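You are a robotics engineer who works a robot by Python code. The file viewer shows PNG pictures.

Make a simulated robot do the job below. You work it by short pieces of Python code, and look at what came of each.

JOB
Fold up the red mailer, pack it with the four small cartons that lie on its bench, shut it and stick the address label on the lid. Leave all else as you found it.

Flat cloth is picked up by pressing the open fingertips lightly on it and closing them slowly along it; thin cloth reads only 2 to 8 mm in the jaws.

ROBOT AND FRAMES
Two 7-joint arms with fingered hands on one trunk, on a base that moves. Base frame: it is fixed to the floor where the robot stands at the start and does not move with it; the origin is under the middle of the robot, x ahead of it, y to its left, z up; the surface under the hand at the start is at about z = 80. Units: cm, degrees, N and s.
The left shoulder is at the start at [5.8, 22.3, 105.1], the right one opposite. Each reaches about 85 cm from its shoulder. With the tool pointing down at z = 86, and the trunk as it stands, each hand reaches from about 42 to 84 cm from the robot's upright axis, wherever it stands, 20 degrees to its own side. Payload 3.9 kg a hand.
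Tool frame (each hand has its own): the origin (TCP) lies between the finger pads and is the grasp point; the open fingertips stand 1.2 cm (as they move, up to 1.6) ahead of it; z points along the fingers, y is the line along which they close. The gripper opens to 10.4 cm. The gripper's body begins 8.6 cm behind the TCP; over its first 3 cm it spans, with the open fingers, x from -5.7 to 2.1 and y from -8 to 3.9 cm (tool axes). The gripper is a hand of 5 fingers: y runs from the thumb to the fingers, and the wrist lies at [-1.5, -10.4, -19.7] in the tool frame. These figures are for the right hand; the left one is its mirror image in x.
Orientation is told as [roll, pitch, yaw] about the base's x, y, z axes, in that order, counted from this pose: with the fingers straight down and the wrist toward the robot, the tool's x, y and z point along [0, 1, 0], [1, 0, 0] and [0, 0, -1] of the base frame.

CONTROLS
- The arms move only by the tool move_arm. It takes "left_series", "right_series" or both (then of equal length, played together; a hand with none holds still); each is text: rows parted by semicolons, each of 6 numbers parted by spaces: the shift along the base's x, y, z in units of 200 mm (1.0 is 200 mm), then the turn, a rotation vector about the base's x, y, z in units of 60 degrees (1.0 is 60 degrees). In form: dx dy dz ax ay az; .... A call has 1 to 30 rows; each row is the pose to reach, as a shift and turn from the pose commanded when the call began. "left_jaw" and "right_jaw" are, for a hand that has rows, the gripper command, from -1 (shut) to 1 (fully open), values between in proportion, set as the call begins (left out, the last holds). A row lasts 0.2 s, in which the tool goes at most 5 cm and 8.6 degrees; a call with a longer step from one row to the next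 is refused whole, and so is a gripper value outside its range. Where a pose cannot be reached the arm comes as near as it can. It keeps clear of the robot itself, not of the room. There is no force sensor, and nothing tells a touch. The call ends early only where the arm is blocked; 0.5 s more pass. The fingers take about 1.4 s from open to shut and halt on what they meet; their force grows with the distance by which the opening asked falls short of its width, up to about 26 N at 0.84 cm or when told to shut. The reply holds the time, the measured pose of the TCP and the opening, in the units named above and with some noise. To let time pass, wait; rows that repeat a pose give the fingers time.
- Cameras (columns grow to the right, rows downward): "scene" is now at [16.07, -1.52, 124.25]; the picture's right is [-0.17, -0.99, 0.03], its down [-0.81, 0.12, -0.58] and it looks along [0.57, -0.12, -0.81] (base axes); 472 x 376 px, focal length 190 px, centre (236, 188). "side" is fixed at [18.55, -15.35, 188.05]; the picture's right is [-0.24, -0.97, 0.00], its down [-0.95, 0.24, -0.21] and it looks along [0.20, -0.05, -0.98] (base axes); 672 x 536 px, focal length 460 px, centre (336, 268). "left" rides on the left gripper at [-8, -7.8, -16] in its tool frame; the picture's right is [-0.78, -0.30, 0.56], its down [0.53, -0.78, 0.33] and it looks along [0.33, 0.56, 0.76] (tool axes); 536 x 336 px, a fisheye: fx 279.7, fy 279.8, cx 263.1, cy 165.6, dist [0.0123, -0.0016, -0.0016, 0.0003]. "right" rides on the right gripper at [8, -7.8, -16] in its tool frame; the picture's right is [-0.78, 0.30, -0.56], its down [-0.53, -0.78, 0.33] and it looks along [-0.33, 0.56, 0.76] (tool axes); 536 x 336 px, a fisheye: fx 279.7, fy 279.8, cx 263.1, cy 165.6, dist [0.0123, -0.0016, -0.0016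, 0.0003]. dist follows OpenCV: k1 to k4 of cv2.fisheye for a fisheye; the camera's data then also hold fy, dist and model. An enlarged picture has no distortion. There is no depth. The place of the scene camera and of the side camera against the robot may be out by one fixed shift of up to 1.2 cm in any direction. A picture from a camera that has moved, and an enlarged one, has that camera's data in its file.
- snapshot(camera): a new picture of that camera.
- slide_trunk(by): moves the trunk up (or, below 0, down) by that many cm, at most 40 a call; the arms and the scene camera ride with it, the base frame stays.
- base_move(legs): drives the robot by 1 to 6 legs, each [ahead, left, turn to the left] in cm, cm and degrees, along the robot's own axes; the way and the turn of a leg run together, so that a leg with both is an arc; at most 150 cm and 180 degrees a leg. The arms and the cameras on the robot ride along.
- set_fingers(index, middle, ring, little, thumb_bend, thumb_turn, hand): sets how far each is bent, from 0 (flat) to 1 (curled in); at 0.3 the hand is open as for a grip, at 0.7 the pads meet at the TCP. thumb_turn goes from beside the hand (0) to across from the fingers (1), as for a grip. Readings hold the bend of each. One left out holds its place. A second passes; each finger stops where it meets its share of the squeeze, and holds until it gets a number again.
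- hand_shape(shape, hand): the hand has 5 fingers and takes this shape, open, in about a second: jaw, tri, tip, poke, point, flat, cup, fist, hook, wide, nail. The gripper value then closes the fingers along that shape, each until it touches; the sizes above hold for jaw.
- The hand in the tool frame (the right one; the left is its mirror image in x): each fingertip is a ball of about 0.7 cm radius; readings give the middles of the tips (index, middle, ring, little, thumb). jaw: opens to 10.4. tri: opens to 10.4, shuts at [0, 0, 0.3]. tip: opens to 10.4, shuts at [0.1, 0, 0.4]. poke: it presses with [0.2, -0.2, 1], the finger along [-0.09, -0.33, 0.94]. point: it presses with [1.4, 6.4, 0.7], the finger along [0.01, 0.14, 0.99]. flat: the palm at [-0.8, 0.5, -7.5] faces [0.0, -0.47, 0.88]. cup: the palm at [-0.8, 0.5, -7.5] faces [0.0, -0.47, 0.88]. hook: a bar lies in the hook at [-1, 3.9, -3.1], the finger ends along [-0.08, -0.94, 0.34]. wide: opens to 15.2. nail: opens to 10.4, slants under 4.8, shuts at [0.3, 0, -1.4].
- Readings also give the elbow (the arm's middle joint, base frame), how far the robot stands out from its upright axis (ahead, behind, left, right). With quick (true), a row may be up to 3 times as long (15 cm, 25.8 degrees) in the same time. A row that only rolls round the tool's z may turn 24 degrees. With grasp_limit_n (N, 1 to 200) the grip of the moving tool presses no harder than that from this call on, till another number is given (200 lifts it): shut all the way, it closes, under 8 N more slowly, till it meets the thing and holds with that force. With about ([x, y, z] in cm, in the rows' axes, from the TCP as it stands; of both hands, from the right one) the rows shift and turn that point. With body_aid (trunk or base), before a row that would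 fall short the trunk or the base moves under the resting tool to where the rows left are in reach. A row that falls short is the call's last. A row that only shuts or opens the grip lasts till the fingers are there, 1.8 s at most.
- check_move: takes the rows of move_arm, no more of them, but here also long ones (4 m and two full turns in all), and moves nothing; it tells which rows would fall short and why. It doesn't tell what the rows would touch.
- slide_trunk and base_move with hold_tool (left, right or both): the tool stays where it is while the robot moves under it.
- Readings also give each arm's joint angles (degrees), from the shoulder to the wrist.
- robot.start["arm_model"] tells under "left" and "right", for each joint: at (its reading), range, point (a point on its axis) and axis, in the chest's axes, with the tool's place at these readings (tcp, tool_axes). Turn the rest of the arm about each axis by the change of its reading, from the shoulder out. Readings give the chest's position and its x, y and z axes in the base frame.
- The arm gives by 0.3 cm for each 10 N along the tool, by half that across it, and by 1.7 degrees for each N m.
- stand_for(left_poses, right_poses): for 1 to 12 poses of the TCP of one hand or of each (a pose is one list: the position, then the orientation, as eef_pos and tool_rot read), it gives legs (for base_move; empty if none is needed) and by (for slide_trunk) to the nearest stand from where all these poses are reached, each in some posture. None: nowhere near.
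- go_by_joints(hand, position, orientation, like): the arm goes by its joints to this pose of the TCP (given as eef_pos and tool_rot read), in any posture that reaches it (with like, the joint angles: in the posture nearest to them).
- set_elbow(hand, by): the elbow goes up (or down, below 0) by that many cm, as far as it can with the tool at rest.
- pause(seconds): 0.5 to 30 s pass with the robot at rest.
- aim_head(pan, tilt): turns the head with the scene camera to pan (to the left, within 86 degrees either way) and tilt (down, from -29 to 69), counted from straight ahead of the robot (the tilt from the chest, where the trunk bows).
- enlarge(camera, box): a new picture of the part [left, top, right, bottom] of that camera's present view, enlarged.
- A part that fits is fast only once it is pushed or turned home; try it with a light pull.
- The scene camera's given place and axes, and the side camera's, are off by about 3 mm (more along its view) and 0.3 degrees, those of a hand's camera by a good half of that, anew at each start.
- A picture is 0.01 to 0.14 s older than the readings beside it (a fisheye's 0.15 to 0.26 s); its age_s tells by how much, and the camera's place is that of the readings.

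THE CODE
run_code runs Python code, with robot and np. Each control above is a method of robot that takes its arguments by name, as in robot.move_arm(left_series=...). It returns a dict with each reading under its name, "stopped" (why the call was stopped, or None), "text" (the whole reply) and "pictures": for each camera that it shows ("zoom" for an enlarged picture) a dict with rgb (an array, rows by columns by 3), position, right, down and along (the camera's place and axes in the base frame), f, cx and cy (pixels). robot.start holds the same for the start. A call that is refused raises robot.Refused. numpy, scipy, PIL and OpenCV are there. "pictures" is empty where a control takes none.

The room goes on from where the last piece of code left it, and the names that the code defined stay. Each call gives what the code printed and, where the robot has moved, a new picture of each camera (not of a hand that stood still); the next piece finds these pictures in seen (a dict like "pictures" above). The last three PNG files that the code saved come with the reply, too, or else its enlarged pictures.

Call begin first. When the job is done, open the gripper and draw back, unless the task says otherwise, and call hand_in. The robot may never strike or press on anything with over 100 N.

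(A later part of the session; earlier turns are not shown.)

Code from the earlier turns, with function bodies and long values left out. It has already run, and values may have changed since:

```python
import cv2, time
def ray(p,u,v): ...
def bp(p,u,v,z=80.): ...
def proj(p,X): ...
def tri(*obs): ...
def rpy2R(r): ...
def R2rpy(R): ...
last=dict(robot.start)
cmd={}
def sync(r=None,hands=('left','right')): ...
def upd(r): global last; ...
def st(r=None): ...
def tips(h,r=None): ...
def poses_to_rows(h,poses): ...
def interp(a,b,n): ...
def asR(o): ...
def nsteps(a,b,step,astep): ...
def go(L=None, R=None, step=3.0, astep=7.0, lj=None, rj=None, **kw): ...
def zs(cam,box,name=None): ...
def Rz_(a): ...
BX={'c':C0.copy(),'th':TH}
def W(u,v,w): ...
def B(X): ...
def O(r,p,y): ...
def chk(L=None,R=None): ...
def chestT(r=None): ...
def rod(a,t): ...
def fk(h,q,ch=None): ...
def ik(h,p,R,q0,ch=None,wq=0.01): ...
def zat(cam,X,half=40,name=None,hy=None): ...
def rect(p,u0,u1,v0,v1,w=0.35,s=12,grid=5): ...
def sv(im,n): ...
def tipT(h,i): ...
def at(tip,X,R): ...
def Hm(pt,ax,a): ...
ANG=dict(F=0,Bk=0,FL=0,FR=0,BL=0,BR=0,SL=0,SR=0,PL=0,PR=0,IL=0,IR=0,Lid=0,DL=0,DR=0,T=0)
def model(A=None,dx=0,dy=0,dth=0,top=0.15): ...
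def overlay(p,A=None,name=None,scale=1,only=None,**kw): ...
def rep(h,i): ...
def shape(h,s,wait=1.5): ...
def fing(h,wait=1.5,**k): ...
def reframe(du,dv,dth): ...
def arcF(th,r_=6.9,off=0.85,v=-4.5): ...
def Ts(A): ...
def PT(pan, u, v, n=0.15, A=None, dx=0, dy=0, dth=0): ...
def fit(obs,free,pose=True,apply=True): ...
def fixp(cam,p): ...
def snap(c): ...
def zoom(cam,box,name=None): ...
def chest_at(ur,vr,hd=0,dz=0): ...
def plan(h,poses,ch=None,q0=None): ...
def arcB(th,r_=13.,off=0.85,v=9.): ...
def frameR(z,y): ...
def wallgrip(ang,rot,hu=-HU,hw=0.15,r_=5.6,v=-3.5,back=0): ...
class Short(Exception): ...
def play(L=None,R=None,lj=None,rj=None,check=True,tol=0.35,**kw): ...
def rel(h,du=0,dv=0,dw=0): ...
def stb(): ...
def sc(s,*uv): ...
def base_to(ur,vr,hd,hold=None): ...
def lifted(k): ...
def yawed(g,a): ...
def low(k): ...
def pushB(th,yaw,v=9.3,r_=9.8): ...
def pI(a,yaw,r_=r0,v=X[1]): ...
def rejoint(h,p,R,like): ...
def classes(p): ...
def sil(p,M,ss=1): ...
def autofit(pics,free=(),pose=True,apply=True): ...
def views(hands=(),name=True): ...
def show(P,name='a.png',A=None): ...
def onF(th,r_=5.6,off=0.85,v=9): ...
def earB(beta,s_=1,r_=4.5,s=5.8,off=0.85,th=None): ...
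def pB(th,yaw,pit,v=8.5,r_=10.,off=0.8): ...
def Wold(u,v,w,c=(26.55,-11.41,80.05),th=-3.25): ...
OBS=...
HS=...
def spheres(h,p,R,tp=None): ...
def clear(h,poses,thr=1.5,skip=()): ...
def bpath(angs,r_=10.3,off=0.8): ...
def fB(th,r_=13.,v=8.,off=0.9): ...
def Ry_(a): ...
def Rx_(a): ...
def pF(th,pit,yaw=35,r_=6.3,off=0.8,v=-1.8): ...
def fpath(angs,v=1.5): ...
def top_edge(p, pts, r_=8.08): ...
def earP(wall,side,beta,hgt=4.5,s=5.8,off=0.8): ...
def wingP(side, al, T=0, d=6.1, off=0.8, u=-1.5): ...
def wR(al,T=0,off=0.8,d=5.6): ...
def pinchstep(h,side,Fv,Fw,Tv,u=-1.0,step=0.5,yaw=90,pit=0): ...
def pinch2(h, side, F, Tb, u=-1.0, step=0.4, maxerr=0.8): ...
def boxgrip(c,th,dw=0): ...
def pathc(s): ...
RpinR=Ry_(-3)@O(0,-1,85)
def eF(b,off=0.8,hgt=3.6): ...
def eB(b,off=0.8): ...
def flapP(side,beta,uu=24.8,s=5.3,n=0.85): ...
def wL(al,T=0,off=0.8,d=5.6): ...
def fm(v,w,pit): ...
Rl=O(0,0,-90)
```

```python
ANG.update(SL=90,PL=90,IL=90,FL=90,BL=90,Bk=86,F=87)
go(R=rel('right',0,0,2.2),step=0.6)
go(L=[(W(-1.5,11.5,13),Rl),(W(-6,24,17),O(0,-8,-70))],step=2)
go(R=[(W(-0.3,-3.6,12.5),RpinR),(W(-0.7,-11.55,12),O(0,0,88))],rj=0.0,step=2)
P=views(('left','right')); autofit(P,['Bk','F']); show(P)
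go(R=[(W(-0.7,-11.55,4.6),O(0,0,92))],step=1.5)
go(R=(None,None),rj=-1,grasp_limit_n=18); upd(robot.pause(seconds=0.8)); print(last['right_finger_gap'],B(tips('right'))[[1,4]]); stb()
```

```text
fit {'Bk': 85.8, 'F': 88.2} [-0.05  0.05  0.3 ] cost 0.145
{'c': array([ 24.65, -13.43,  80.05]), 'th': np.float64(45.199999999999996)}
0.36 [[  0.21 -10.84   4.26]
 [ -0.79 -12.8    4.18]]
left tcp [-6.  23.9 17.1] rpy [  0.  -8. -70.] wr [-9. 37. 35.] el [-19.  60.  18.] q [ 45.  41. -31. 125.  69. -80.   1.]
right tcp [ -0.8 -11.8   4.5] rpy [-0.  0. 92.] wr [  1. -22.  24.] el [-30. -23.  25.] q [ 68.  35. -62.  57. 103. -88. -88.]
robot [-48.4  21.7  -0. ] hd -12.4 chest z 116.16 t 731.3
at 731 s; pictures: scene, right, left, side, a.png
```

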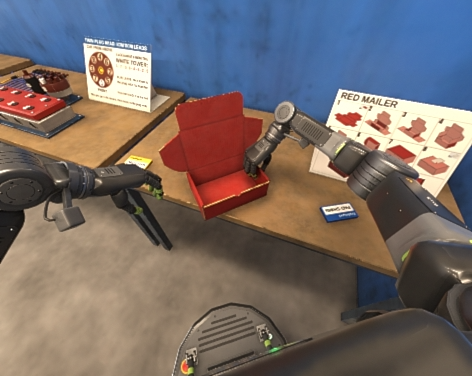

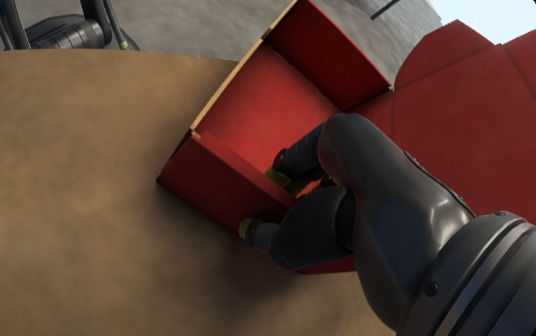

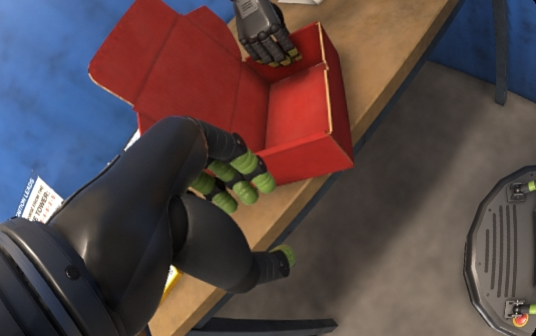

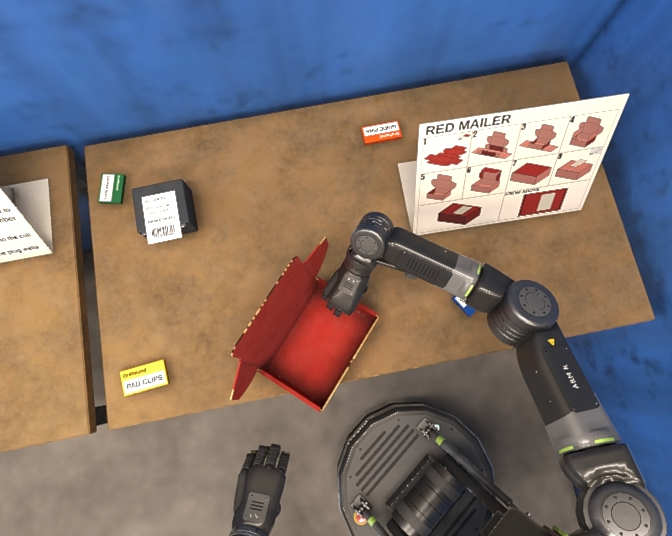

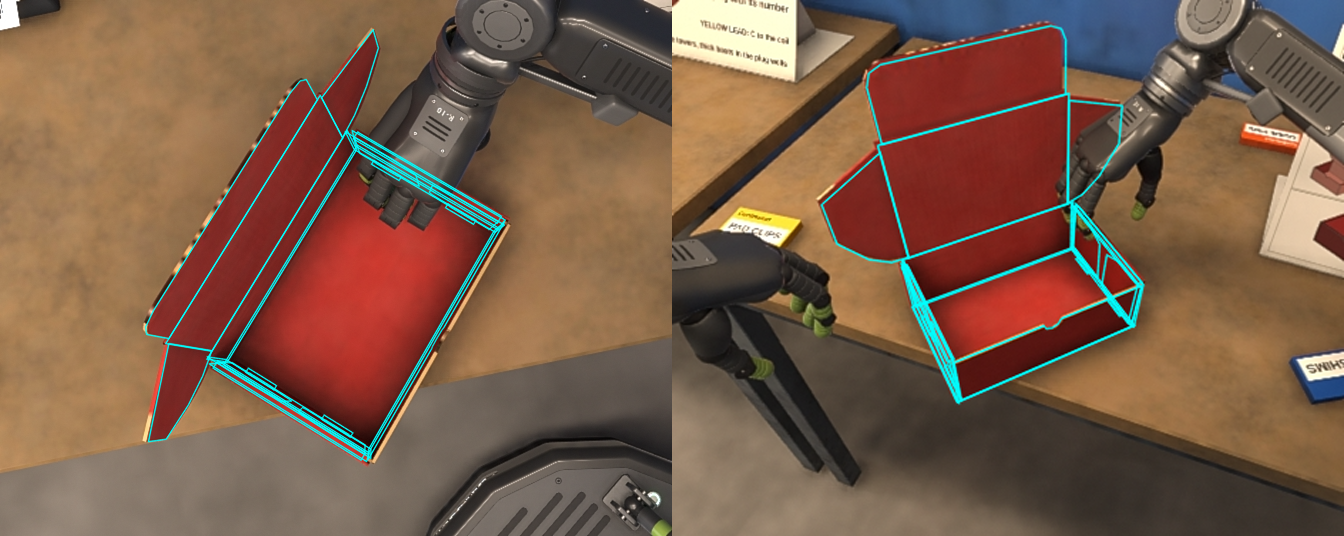

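```python
c0=BX['c'].copy(); th0=BX['th']; gp=B(cmd['right'][0]); gR=Rz_(-th0)@cmd['right'][1]
c1=np.array([27.5,-12.0,80.05]); th1=-2.0
rot=[boxgrip(c0+(c1-c0)*s,th0+(th1-th0)*s,0.1*(0<s<1)) for s in np.linspace(0,1,7)]
go(R=rot[1:],step=1.0,astep=3)
BX['c'],BX['th']=c1.copy(),th1
go(R=(None,None),rj=-0.3); upd(robot.pause(seconds=0.5))
go(R=[rel('right',0,0,8)],step=1.5)
go(R=[(W(-8,-22,22),O(0,-5,60))],step=3)
stb()
P=views(('left','right')); autofit(P,['Bk','F','DL']); show(P)
```

```text
right off by [ 0.16 -0.22 -0.25] 0.4
left tcp [-24.4  10.3  17.1] rpy [  0.  -8. -23.] wr [-36.  17.  35.] el [-59.  25.  18.] q [ 45.  41. -31. 125.  69. -80.   1.]
right tcp [ -7.8 -22.2  21.8] rpy [-0. -5. 60.] wr [-13. -34.  40.] el [-15. -63.  35.] q [ 66.  85. -50. 140.  77. -64.  33.]
robot [-51.6 -22.3  -0. ] hd 34.8 chest z 116.23 t 741.3
fit {'Bk': 85.8, 'F': 88.4, 'DL': 16.8} [ 0.4  -0.25 -0.6 ] cost 0.135
{'c': array([ 27.89, -12.26,  80.05]), 'th': np.float64(-2.6)}
at 741 s; pictures: scene, right, side, a.png
```

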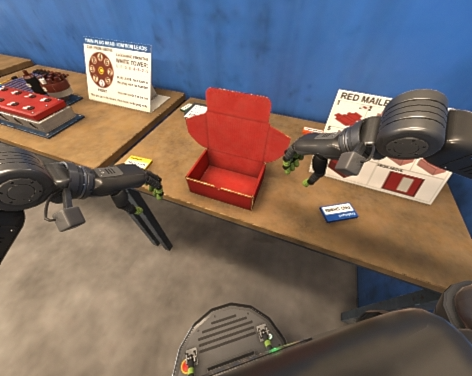

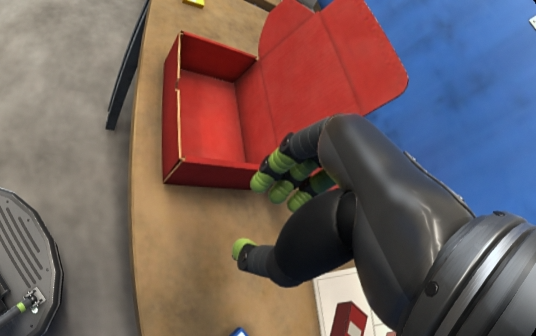

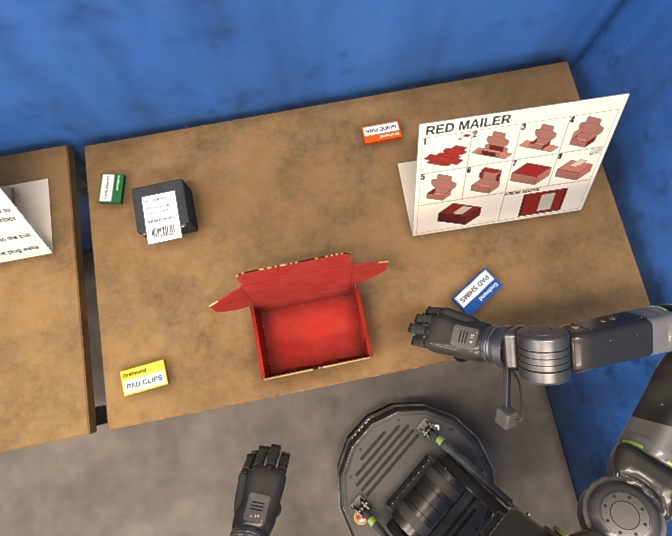

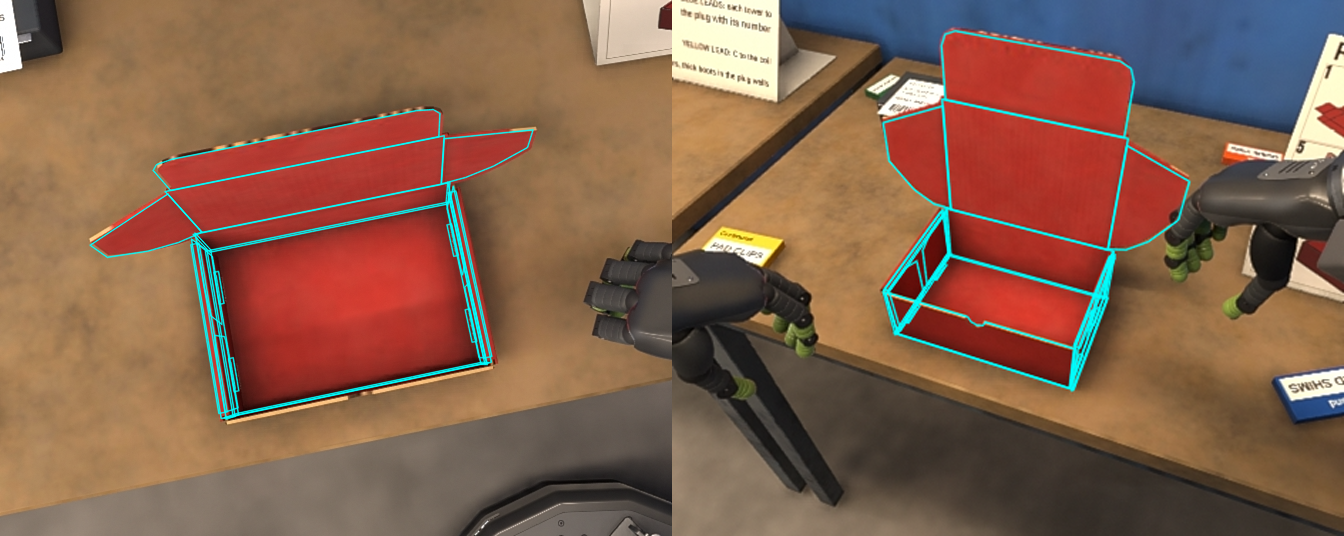

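```python
Z={}
for n,X in dict(yel=(27,27,82),blu=(31,-51,82),ora=(73,-41,82),gre=(74,28,82)).items():
    Z[n]=zat('side',np.array(X,float),45)
ims=[Z[n]['rgb'] for n in Z]
sv(np.vstack([np.hstack(ims[:2]),np.hstack(ims[2:])]),'a.png')
print([i.shape for i in ims])
```

```text
[(536, 672, 3), (536, 672, 3), (536, 672, 3), (536, 672, 3)]
at 741 s; pictures: a.png
```

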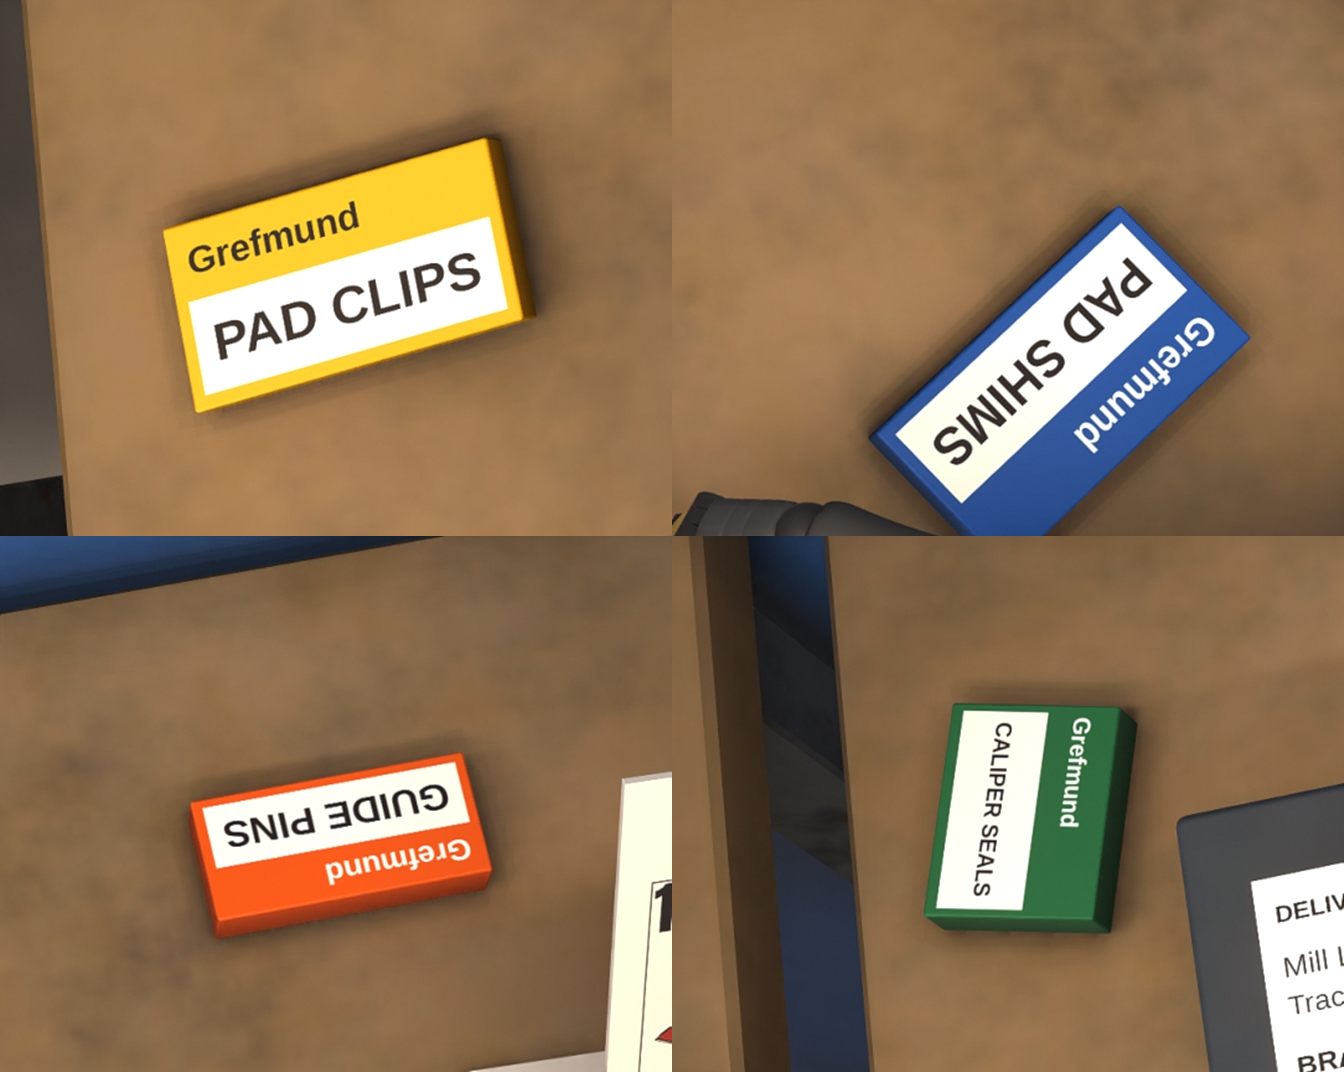

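```python
from scipy.optimize import least_squares
def cub(x,sa,sb,top): return np.array([x[0],x[1],80.05+(x[5] if top else 0)])+Rz_(x[2])@np.array([sa*x[3]/2,sb*x[4]/2,0])
def fitcub(obs,x0):
    f=lambda x:np.concatenate([proj(p,cub(x,a,b,t))[0]-np.array(uv) for p,a,b,t,uv in obs])
    s=least_squares(f,x0); print(s.x.round(2),'rms %.1f'%np.sqrt(np.mean(s.fun**2))); return s.x
# x: cx,cy,heading of 'a' axis, size a (front-back), size b (left-right), height
C={}
p=Z['yel']; C['yel']=fitcub([(p,1,1,1,(163,231)),(p,1,-1,1,(486,138)),(p,-1,-1,1,(524,319)),(p,-1,1,1,(196,412)),(p,1,-1,0,(500,140)),(p,-1,-1,0,(536,316))],[27,27,0,6,10,2])
p=Z['blu']; C['blu']=fitcub([(p,1,-1,1,(447,206)),(p,-1,-1,1,(578,338)),(p,1,1,1,(204,434)),(p,1,1,0,(196,437))],[30,-51,30,6,10,2])
p=Z['ora']; C['ora']=fitcub([(p,1,1,1,(190,267)),(p,1,-1,1,(462,217)),(p,-1,-1,1,(492,333)),(p,-1,1,1,(217,384)),(p,-1,1,0,(216,402)),(p,-1,-1,0,(488,353))],[73,-41,0,4.5,9.5,2])
p=Z['gre']; C['gre']=fitcub([(p,1,1,1,(281,167)),(p,1,-1,1,(447,172)),(p,-1,-1,1,(421,383)),(p,-1,1,1,(251,380)),(p,1,-1,0,(465,188)),(p,-1,-1,0,(438,397)),(p,-1,1,0,(272,394))],[74,28,-15,7,5,2])
print(last['robot x, y, heading'],[ (k,last[k]) for k in last if 'stand' in k or 'out' in k or 'chest' in k])
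print(OBS)
print(HS)
```

```text
[27.31 26.79  1.8   5.54 10.02  1.12] rms 0.6
[ 27.63 -52.45  27.75   5.77  10.99   0.93] rms 0.4
[ 72.69 -41.41  -2.83   4.43   9.51   1.3 ] rms 0.6
[ 74.43  27.33 -15.45   7.46   5.56   1.33] rms 0.5
[-24.86, -32.45, 32.8] [("right joints allow a turn about the tool's z of", [10.0, -210.0]), ('stands out', [47.6, 38.1, 50.8, 61.8]), ('chest position', [-26.32, -33.04, 116.23]), ('chest axes', [[0.84, 0.5403, -0.0498], [-0.541, 0.841, 0.0003], [0.0421, 0.0267, 0.9988]])]
{'disp': (array([64.2, 14.5, 83.9]), array([[ 1.  ,  0.07,  0.  ],
       [-0.07,  1.  , -0.  ],
       [-0.  ,  0.  ,  1.  ]]), array([5.4, 6.2, 3.9])), 'label': (array([58. , 14.8, 88. ]), array([[ 1.  ,  0.05,  0.  ],
       [-0.05,  1.  , -0.  ],
       [-0.  ,  0.  ,  1.  ]]), array([2.6, 4. , 0.2])), 'card': (array([ 50.3, -63.3,  93.7]), array([[ 0.47,  0.09, -0.88],
       [-0.04,  1.  ,  0.08],
       [ 0.88,  0.  ,  0.47]]), array([15.6, 21. ,  0.4])), 'table': (array([ 46, -28,  78]), array([[ 1.  ,  0.06,  0.  ],
       [-0.06,  1.  , -0.  ],
       [-0.  ,  0.  ,  1.  ]]), array([31.5 , 66.  ,  2.05])), 'table2': (array([52, 95, 78]), array([[ 1.  ,  0.06,  0.  ],
       [-0.06,  1.  , -0.  ],
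       [-0.  ,  0.  ,  1.  ]]), array([33.  , 55.  ,  2.05]))}
[((-1.7, 2.0, -7.5), 3.8, 'palm'), ((-1.6, -1.5, -10), 4.0, 'palm2'), ((0.4, -3.2, -7), 2.4, 'thenar'), ((-1.5, -7.1, -15.3), 3.8, 'j7'), ((-1.5, -10.4, -19.7), 5.5, 'wrist'), ((8, -7.8, -16.5), 2.4, 'cam')]
at 741 s; pictures: none, as the robot has not moved
```

```python
go(R=[(W(-0.7,-11.6,13),O(0,0,92))],rj=-0.1,step=3)
go(R=[(W(-0.7,-11.6,4.6),O(0,0,92))],step=1.5)
go(R=(None,None),rj=-1,grasp_limit_n=18); upd(robot.pause(seconds=0.8))
c0=BX['c'].copy(); th0=BX['th']; gp=B(cmd['right'][0]); gR=Rz_(-th0)@cmd['right'][1]
c1=np.array([28.0,-3.5,80.05]); th1=-2.0
go(R=[boxgrip(c0+(c1-c0)*s,th0+(th1-th0)*s,0.1*(0<s<1)) for s in np.linspace(0,1,4)][1:],step=1.0,astep=3)
BX['c'],BX['th']=c1.copy(),th1
go(R=(None,None),rj=-0.3); upd(robot.pause(seconds=0.5))
go(R=[rel('right',0,0,8)],step=1.5)
go(R=[(W(-10,-26,20),O(0,-5,55))],step=3)
stb()
P=views(('left','right')); autofit(P,['Bk','F','DL']); show(P)
zb=zat('scene',np.array([27.6,-52.4,81]),30,'b.png')
```

```text
left tcp [-24.6   1.8  17.1] rpy [  0.  -8. -23.] wr [-36.   8.  35.] el [-60.  17.  18.] q [ 45.  41. -31. 125.  69. -81.   1.]
right tcp [ -9.9 -26.3  20. ] rpy [ 0. -5. 55.] wr [-16. -37.  39.] el [-11. -66.  31.] q [ 67.  71. -54. 142.  62. -76.  50.]
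robot [-51.8 -30.8  -0. ] hd 34.8 chest z 116.13 t 755.3
fit {'Bk': 86.0, 'F': 91.2, 'DL': 15.8} [ 1.4  -0.45 -7.6 ] cost 0.128
{'c': array([29.38, -4.  , 80.05]), 'th': np.float64(-9.6)}
at 755 s; pictures: scene, right, side, a.png, b.png
```

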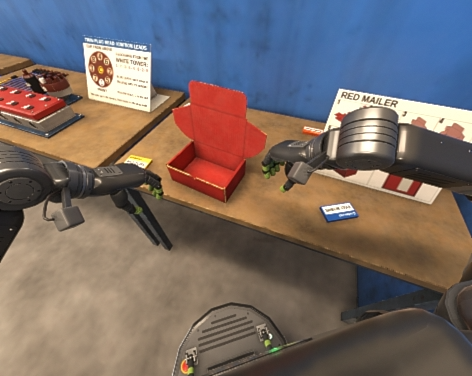

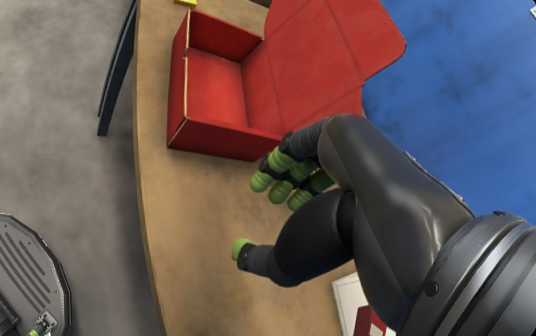

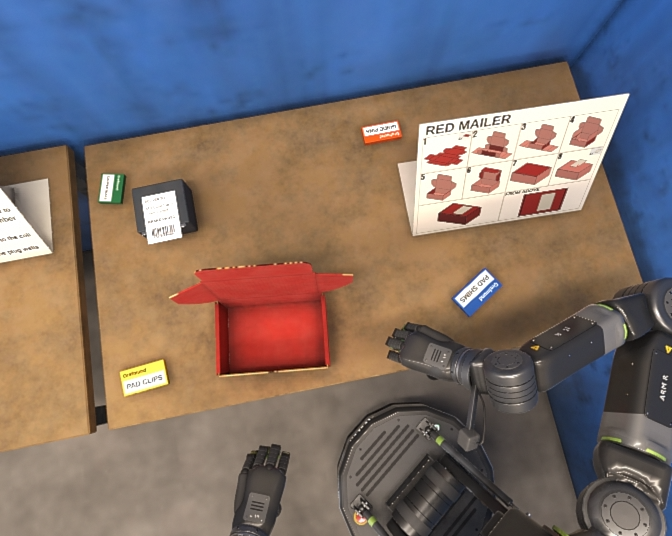

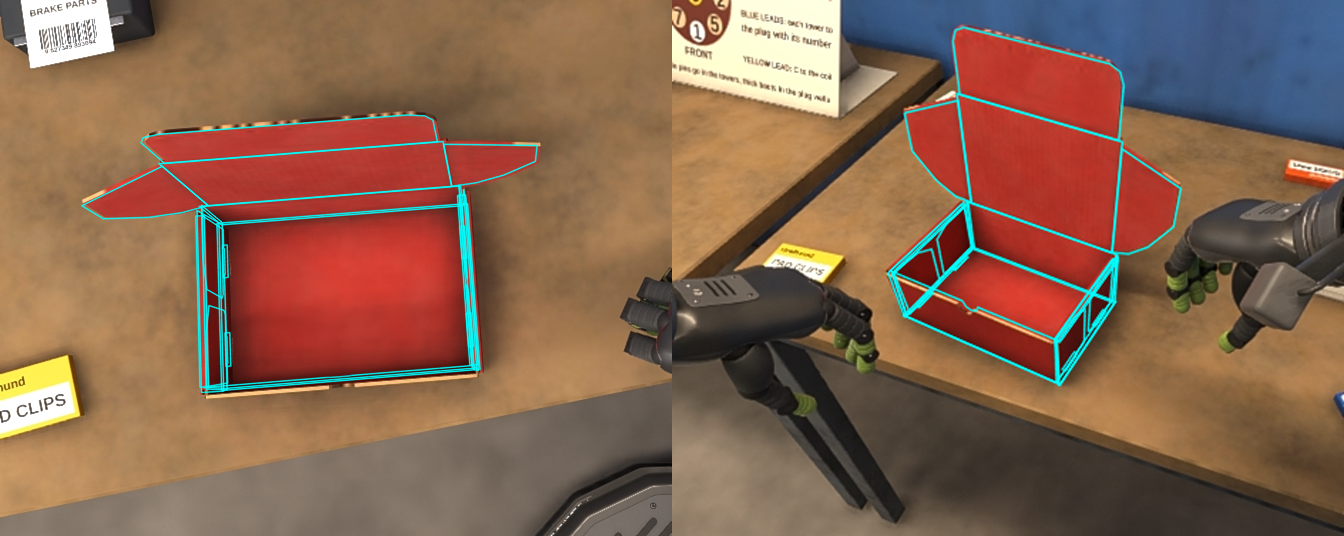

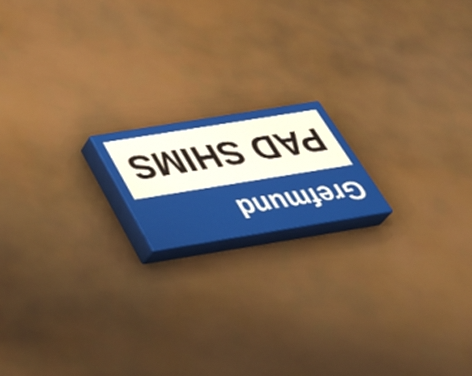

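```python
p=Z['blu']; C['blu']=fitcub([(p,1,-1,1,(447,206)),(p,-1,-1,1,(578,338)),(p,1,1,1,(204,434)),(p,1,1,0,(196,437)),
 (zb,1,1,1,(93,139)),(zb,1,-1,1,(320,102)),(zb,-1,-1,1,(392,211)),(zb,-1,1,1,(155,250)),(zb,1,1,0,(81,152)),(zb,-1,1,0,(144,264)),(zb,-1,-1,0,(382,224))],C['blu'])
def jw(gap): return float(np.clip(2*gap/10.4-1,-1,1))
def drawcub(p,x,name=None,im=None):
    im=np.ascontiguousarray(p['rgb']).copy() if im is None else im
    for t in (0,1):
        Q=np.array([cub(x,a,b,t) for a,b in ((1,1),(1,-1),(-1,-1),(-1,1),(1,1))]); Q=np.vstack([np.linspace(Q[i],Q[i+1],8) for i in range(4)])
        cv2.polylines(im,[(proj(p,Q)*8).astype(np.int32)],False,(0,255,255) if t else (255,0,255),1,cv2.LINE_AA,3)
    if name: sv(im,name)
    return im
def gpose(h,x,yaw,z,dx=0.3):
    R_=rpy2R([0,0,yaw]); return (np.array([x[0],x[1],80.05+z])+R_[:,0]*(dx if h=='right' else -dx),R_)
x=C['blu']
pa=[(np.array([20,-42,97.]),rpy2R([0,0,40])),gpose('right',x,x[2],7)]
plan('right',pa+[gpose('right',x,x[2],1.25)]); clear('right',pa+[gpose('right',x,x[2],1.25)],3)
go(R=pa,rj=jw(8.2))
pr=zat('right',np.array([x[0],x[1],81]),100); drawcub(pr,x,'a.png');
```

```text
[ 27.78 -52.2   27.63   5.54  10.86   1.64] rms 4.5
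tcp [ -3. -39.  17.] err 0.0 [ 65. 100. -63. 143.  68. -58.  44.] wr [ -9. -48.  37.] el [-13. -78.  39.] cam [-14. -40.  33.]
tcp [  6. -48.   7.] err 0.0 [ 58. 105. -81. 125.  53. -35.  47.] wr [ -1. -55.  27.] el [-15. -79.  40.] cam [ -5. -46.  23.]
tcp [  6. -48.   1.] err 0.0 [ 57. 100. -90. 121.  37. -30.  59.] wr [ -1. -55.  21.] el [-12. -78.  38.] cam [ -5. -46.  17.]
right clearance issues: {}
at 759 s; pictures: scene, right, side, a.png
```

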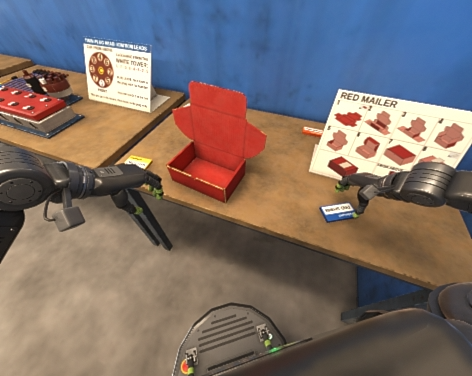

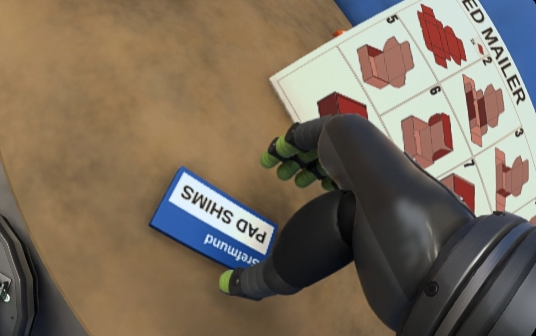

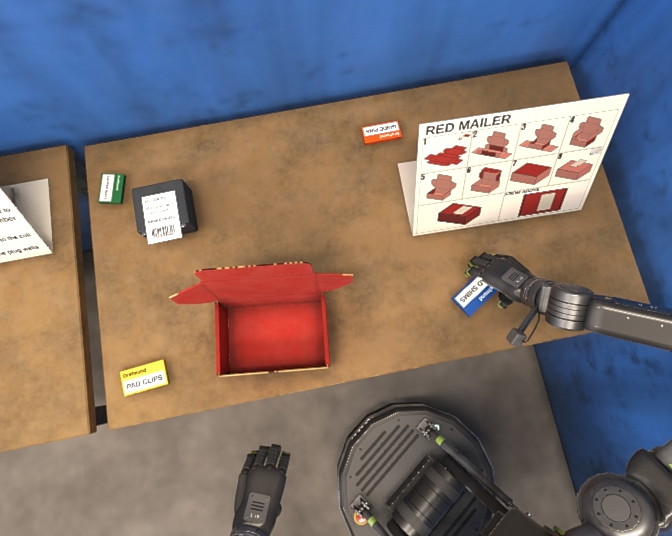

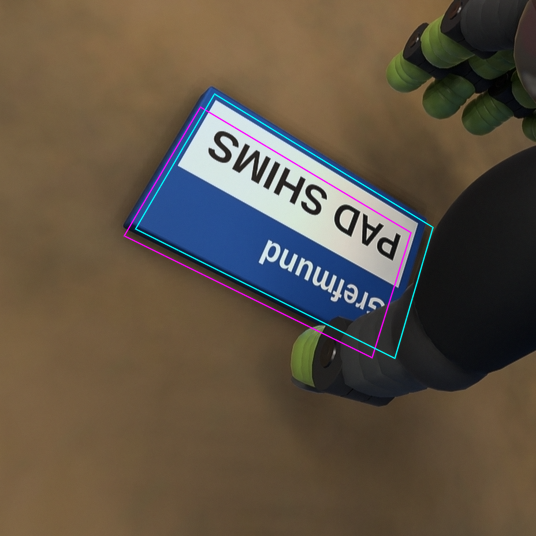

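```python
ps=snap('side'); print('wall',bp(ps,535,347,0),bp(ps,575,490,0),'elbow',last['right_elbow'] if 'right_elbow' in last else [k for k in last if 'elbow' in k])
x=C['blu'].copy(); x[:2]+=(Rz_(x[2])@np.array([0.15,0.1,0]))[:2]
go(R=[gpose('right',x,x[2],2.5)],step=1.5); go(R=[gpose('right',x,x[2],1.2)],step=0.5); print(tips('right'))
go(R=(None,None),rj=-1,grasp_limit_n=8); upd(robot.pause(seconds=0.8)); print(last['right_finger_gap'],tips('right'))
go(R=[gpose('right',x,x[2],4)],step=0.8); go(R=[gpose('right',x,x[2],13)],step=2); print(last['right_finger_gap'])
```

```text
wall [  7.04 -95.67   0.  ] [-47.29 -92.55   0.  ] elbow [2.39, -79.06, 120.47]
[[ 31.8  -49.24  80.67]
 [ 32.45 -50.76  80.8 ]
 [ 33.34 -52.12  81.16]
 [ 34.09 -53.43  82.68]
 [ 23.36 -54.25  80.94]]
5.27 [[ 30.19 -49.91  80.81]
 [ 31.07 -51.41  80.74]
 [ 31.8  -52.86  81.18]
 [ 32.24 -54.29  82.44]
 [ 24.42 -53.58  80.91]]
right off by [ 0.09 -0.36  0.03] 0.5
5.24
at 766 s; pictures: scene, right, side
```

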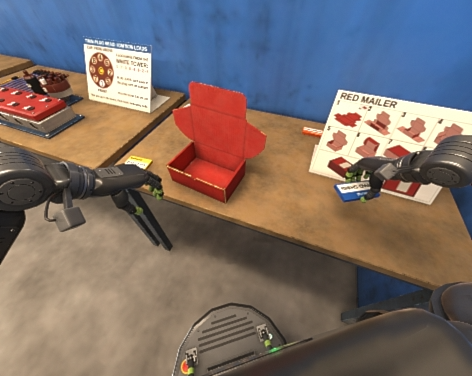

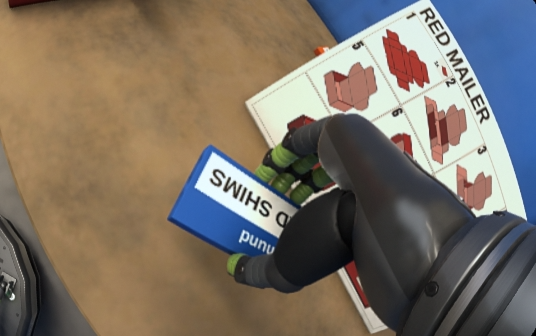

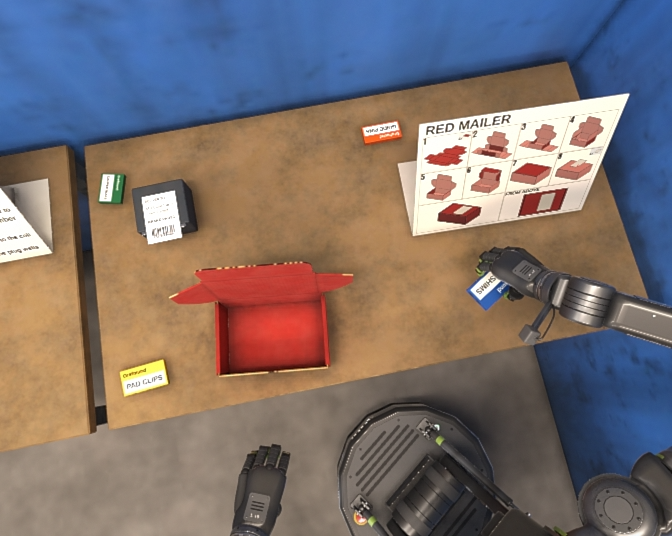

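```python
Rr=O(0,0,90)
go(R=[(W(-3,-30,13),O(0,0,65)),(W(-0.5,-14,12.5),O(0,0,88)),(W(0.5,-3.8,12),Rr)],step=2.5,astep=6)
P=views(('right',)); autofit(P,['Bk']); show(P); overlay(P[2],{},'b.png',1.6); stb()
```

```text
fit {'Bk': 85.8} [-0.05 -0.1   0.  ] cost 0.276
{'c': array([29.32, -4.09, 80.05]), 'th': np.float64(-9.6)}
left tcp [-26.   -1.   17.1] rpy [  0.  -8. -16.] wr [-38.   4.  35.] el [-63.   9.  18.] q [ 45.  41. -31. 125.  69. -81.   1.]
right tcp [ 0.7 -3.9 12. ] rpy [-0.  0. 90.] wr [  2. -14.  32.] el [ -2. -44.  27.] q [ 73.  31. -66.  81.  72. -64.  -3.]
robot [-48.7 -37.   -0. ] hd 42.4 chest z 116.16 t 771.5
at 771 s; pictures: scene, right, side, a.png, b.png
```

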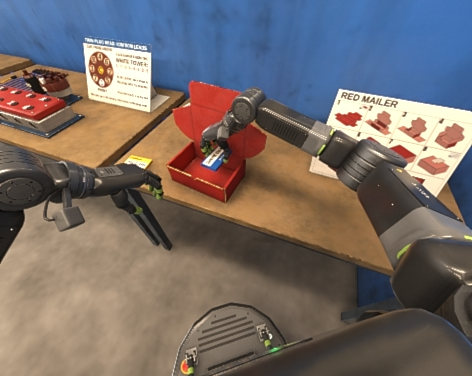

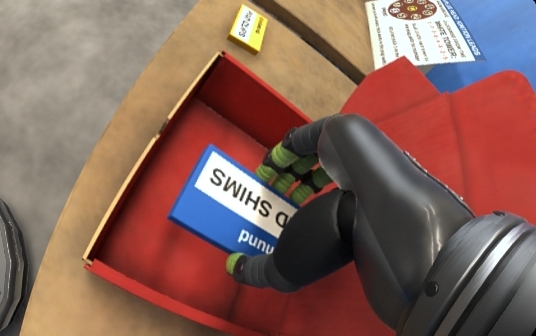

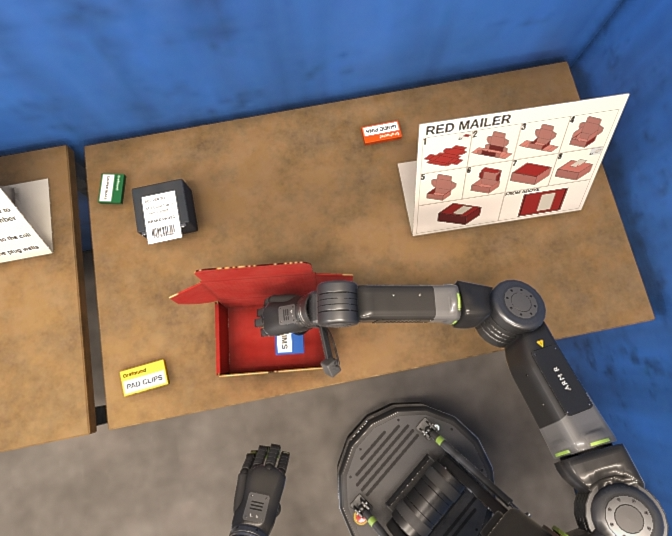

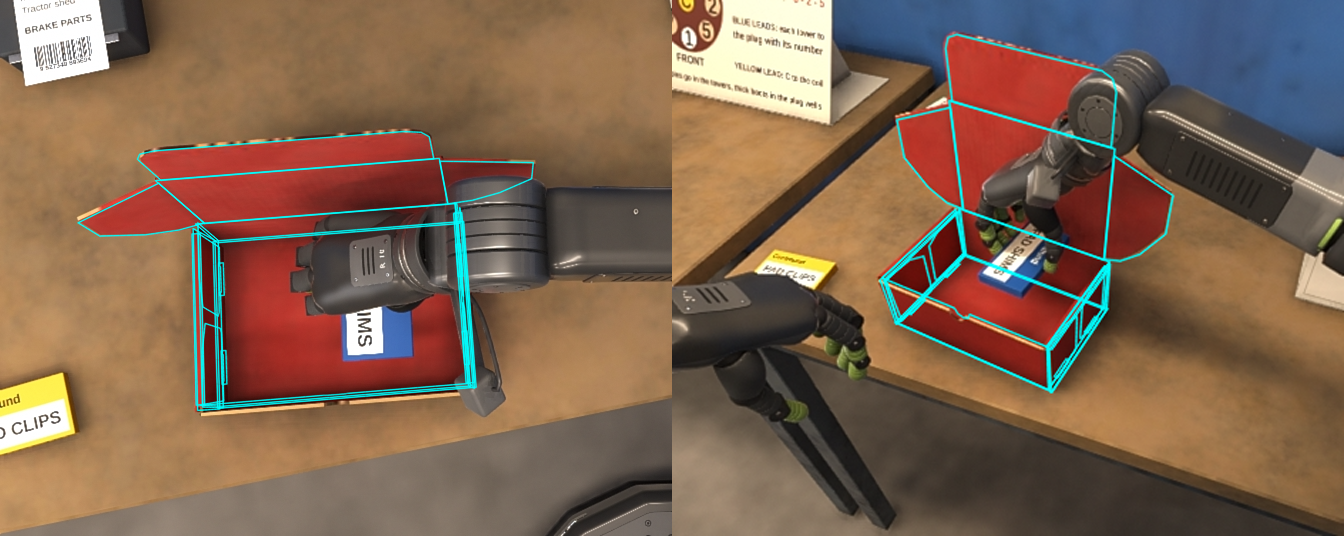

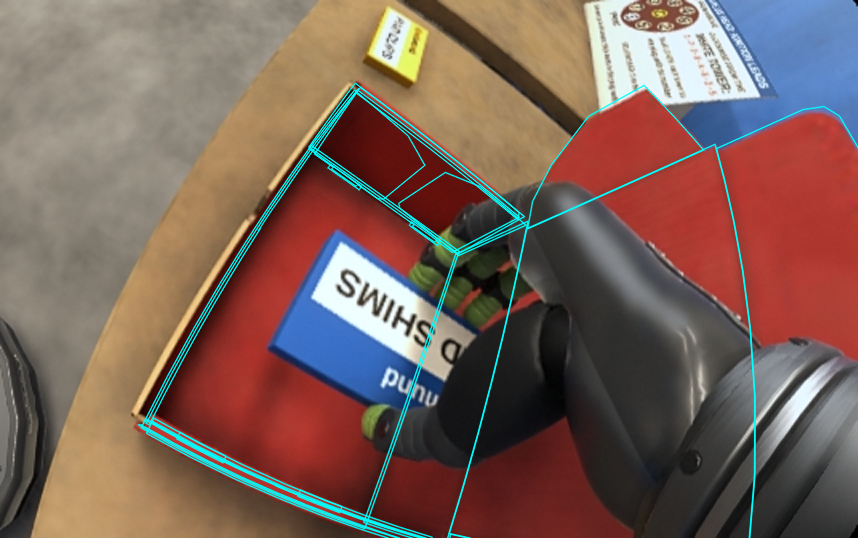

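```python
ANG['F']=87
go(R=[(W(0.5,-3.9,3.0),Rr)],step=1.5); go(R=[(W(0.5,-3.9,1.5),Rr)],step=0.4); stb()
go(R=(None,None),rj=jw(6.9)); upd(robot.pause(seconds=0.6))
go(R=[(W(0.5,-3.8,4),Rr)],step=0.8); go(R=[(W(0.2,-3.6,13),Rr),(W(-8,-22,17),O(0,-5,60))],step=2.5)
P=views(('right',)); autofit(P,['Bk']); show(P)
```

```text
left tcp [-26.   -1.   17.1] rpy [  0.  -8. -16.] wr [-38.   4.  35.] el [-63.   9.  18.] q [ 45.  41. -31. 125.  69. -80.   1.]
right tcp [ 0.6 -4.   1.3] rpy [-0.  0. 90.] wr [  2. -14.  21.] el [ -3. -44.  22.] q [ 64.  29. -69.  75.  69. -53.  -8.]
robot [-48.7 -37.   -0. ] hd 42.4 chest z 116.18 t 774.3
right off by [ 0.24 -0.23 -0.15] 0.6
fit {'Bk': 86.6} [0.25 0.1  0.1 ] cost 0.173
{'c': array([29.58, -4.03, 80.05]), 'th': np.float64(-9.5)}
at 781 s; pictures: scene, right, side, a.png
```

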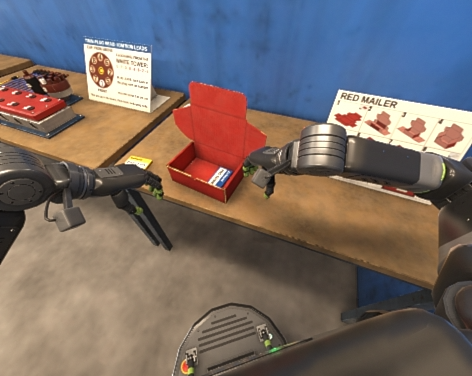

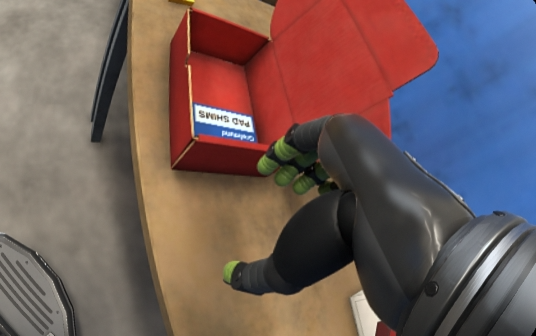

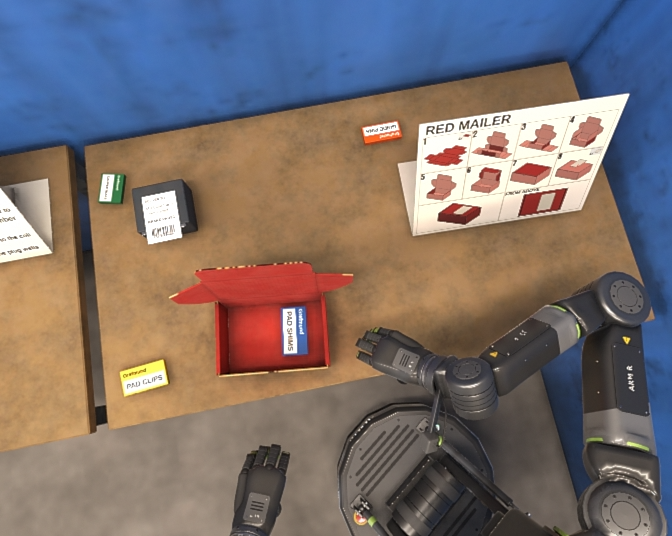

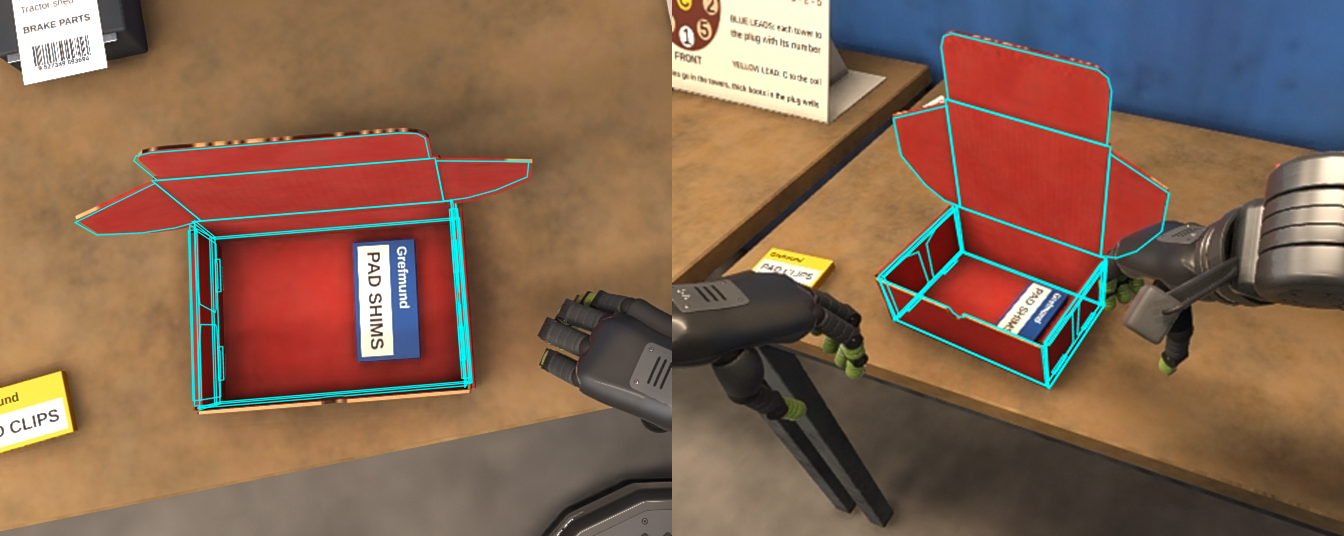

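```python
def base_w(X,Y,HD,hold=None):
    b=B(np.array([X,Y,80.])); base_to(b[0],b[1],HD-BX['th'],hold)
def chest_w(X,Y,HD,dz=0):
    b=B(np.array([X,Y,80.])); return chest_at(b[0],b[1],HD-BX['th'],dz)
def planw(h,poses,ch=None,q0=None):
    q=np.array(q0 if q0 is not None else last[h+'_joint angles'],float)
    for p,R in poses:
        q,e=ik(h,p,R,q,ch); _,_,J,_=fk(h,q,ch)
        print('tcp',np.round(p),'err %.1f'%e,q.round(0),'wr',J[5].round(0),'el',J[3].round(0),'sh',J[1].round(0))
go(R=(np.array([10,-36,100.]),rpy2R([0,-5,35])),step=3)
base_w(-20,-16,33)
upd(robot.aim_head(pan=-40,tilt=35))
z1=zat('scene',np.array([62,-42,88.]),50,'a.png'); z2=zat('side',np.array([62,-42,84.]),60,'b.png')
x=C['ora']
pa=[(np.array([45,-30,92.]),rpy2R([-15,0,0])),(np.array([72.7,-33,88.]),rpy2R([-20,0,-3])),(np.array([72.8,-39.5,81.3]),rpy2R([-20,0,-3]))]
for c in [(-10,-13,33),(-8,-10,33)]:
    planw('right',pa,chest_w(*c))
```

```text
Traceback (most recent call last):
  File "code142", line 10, in <module>
    go(R=(np.array([10,-36,100.]),rpy2R([0,-5,35])),step=3)
    ~~^^^^^^^^^^^^^^^^^^^^^^^^^^^^^^^^^^^^^^^^^^^^^^^^^^^^^
  File "code6", line 58, in go
    return play(LL or None,RR or None,lj,rj,**kw)
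  File "code38", line 12, in play
    raise Short('CHECK n=%d '%len(idx)+' | '.join(l for l in c['text'].split('\n') if 'fingertips' not in l))
Short: CHECK n=5 right hand would fall short: row 2, 3, 4, 5 (row 2: joint 4 at its end (1 is at the shoulder); short by 2.5 cm and 3.0 degrees; the last pose is in reach with the trunk moved by -20.0 cm; with body_aid the robot looks for a place from which the rows are in reach)
at 781 s; pictures: scene, side
```

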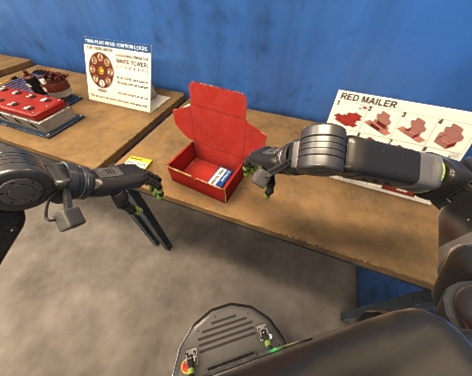

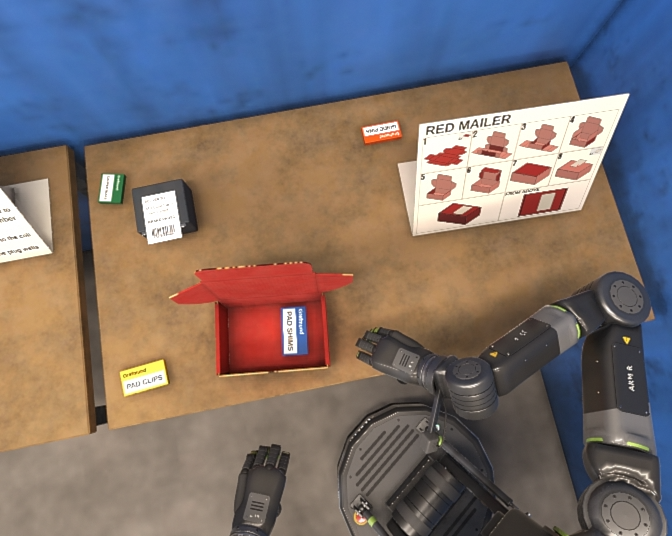

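```python
go(R=[(np.array([24,-38,98.]),rpy2R([0,-5,30])),(np.array([29,-49,100.]),rpy2R([0,-5,10]))],step=3)
base_w(-19,-16,32.8)
upd(robot.aim_head(pan=-40,tilt=35))
z1=zat('scene',np.array([62,-42,88.]),50,'a.png'); z2=zat('side',np.array([62,-42,84.]),60,'b.png')
x=C['ora']
pa=[(np.array([45,-30,92.]),rpy2R([-15,0,0])),(np.array([72.7,-33,88.]),rpy2R([-20,0,-3])),(np.array([72.8,-39.5,81.3]),rpy2R([-20,0,-3]))]
for c in [(-10,-13,33),(-8,-10,33)]:
    planw('right',pa,chest_w(*c))
```

```text
[]
left tcp [-23.2  16.   17.1] rpy [  0.  -8. -16.] wr [-35.  21.  35.] el [-60.  26.  18.] q [ 45.  41. -31. 125.  69. -80.   1.]
right tcp [ 10.  -27.4  19.9] rpy [-0. -5. 19.] wr [ -1. -33.  39.] el [-11. -61.  40.] q [ 64. 103. -59. 133.  60. -66.  64.]
robot [-46.6 -19.7  -0. ] hd 42.4 chest z 116.27 t 785.7
tcp [ 45. -30.  92.] err 0.0 [ 60.  85. -65. 129.  43. -90.  73.] wr [ 35. -26. 111.] el [ 26. -55. 114.] sh [  4. -31. 116.]
tcp [ 73. -33.  88.] err 0.1 [ 73.  52. -69.  50.  40. -66.  35.] wr [ 62. -27. 107.] el [ 35. -40. 109.] sh [  4. -31. 116.]
tcp [ 73. -40.  81.] err 0.0 [ 66.  54. -69.  42.  43. -53.  32.] wr [ 63. -34. 100.] el [ 34. -41. 107.] sh [  4. -31. 116.]
tcp [ 45. -30.  92.] err 0.0 [ 57.  93. -65. 134.  44. -85.  75.] wr [ 35. -26. 111.] el [ 25. -55. 116.] sh [  6. -28. 116.]
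tcp [ 73. -33.  88.] err 0.1 [ 70.  59. -68.  59.  41. -67.  37.] wr [ 62. -27. 107.] el [ 36. -41. 110.] sh [  6. -28. 116.]
tcp [ 73. -40.  81.] err 0.0 [ 62.  61. -69.  51.  44. -53.  35.] wr [ 63. -34. 100.] el [ 35. -42. 108.] sh [  6. -28. 116.]
at 787 s; pictures: scene, right, left, side, a.png, b.png
```

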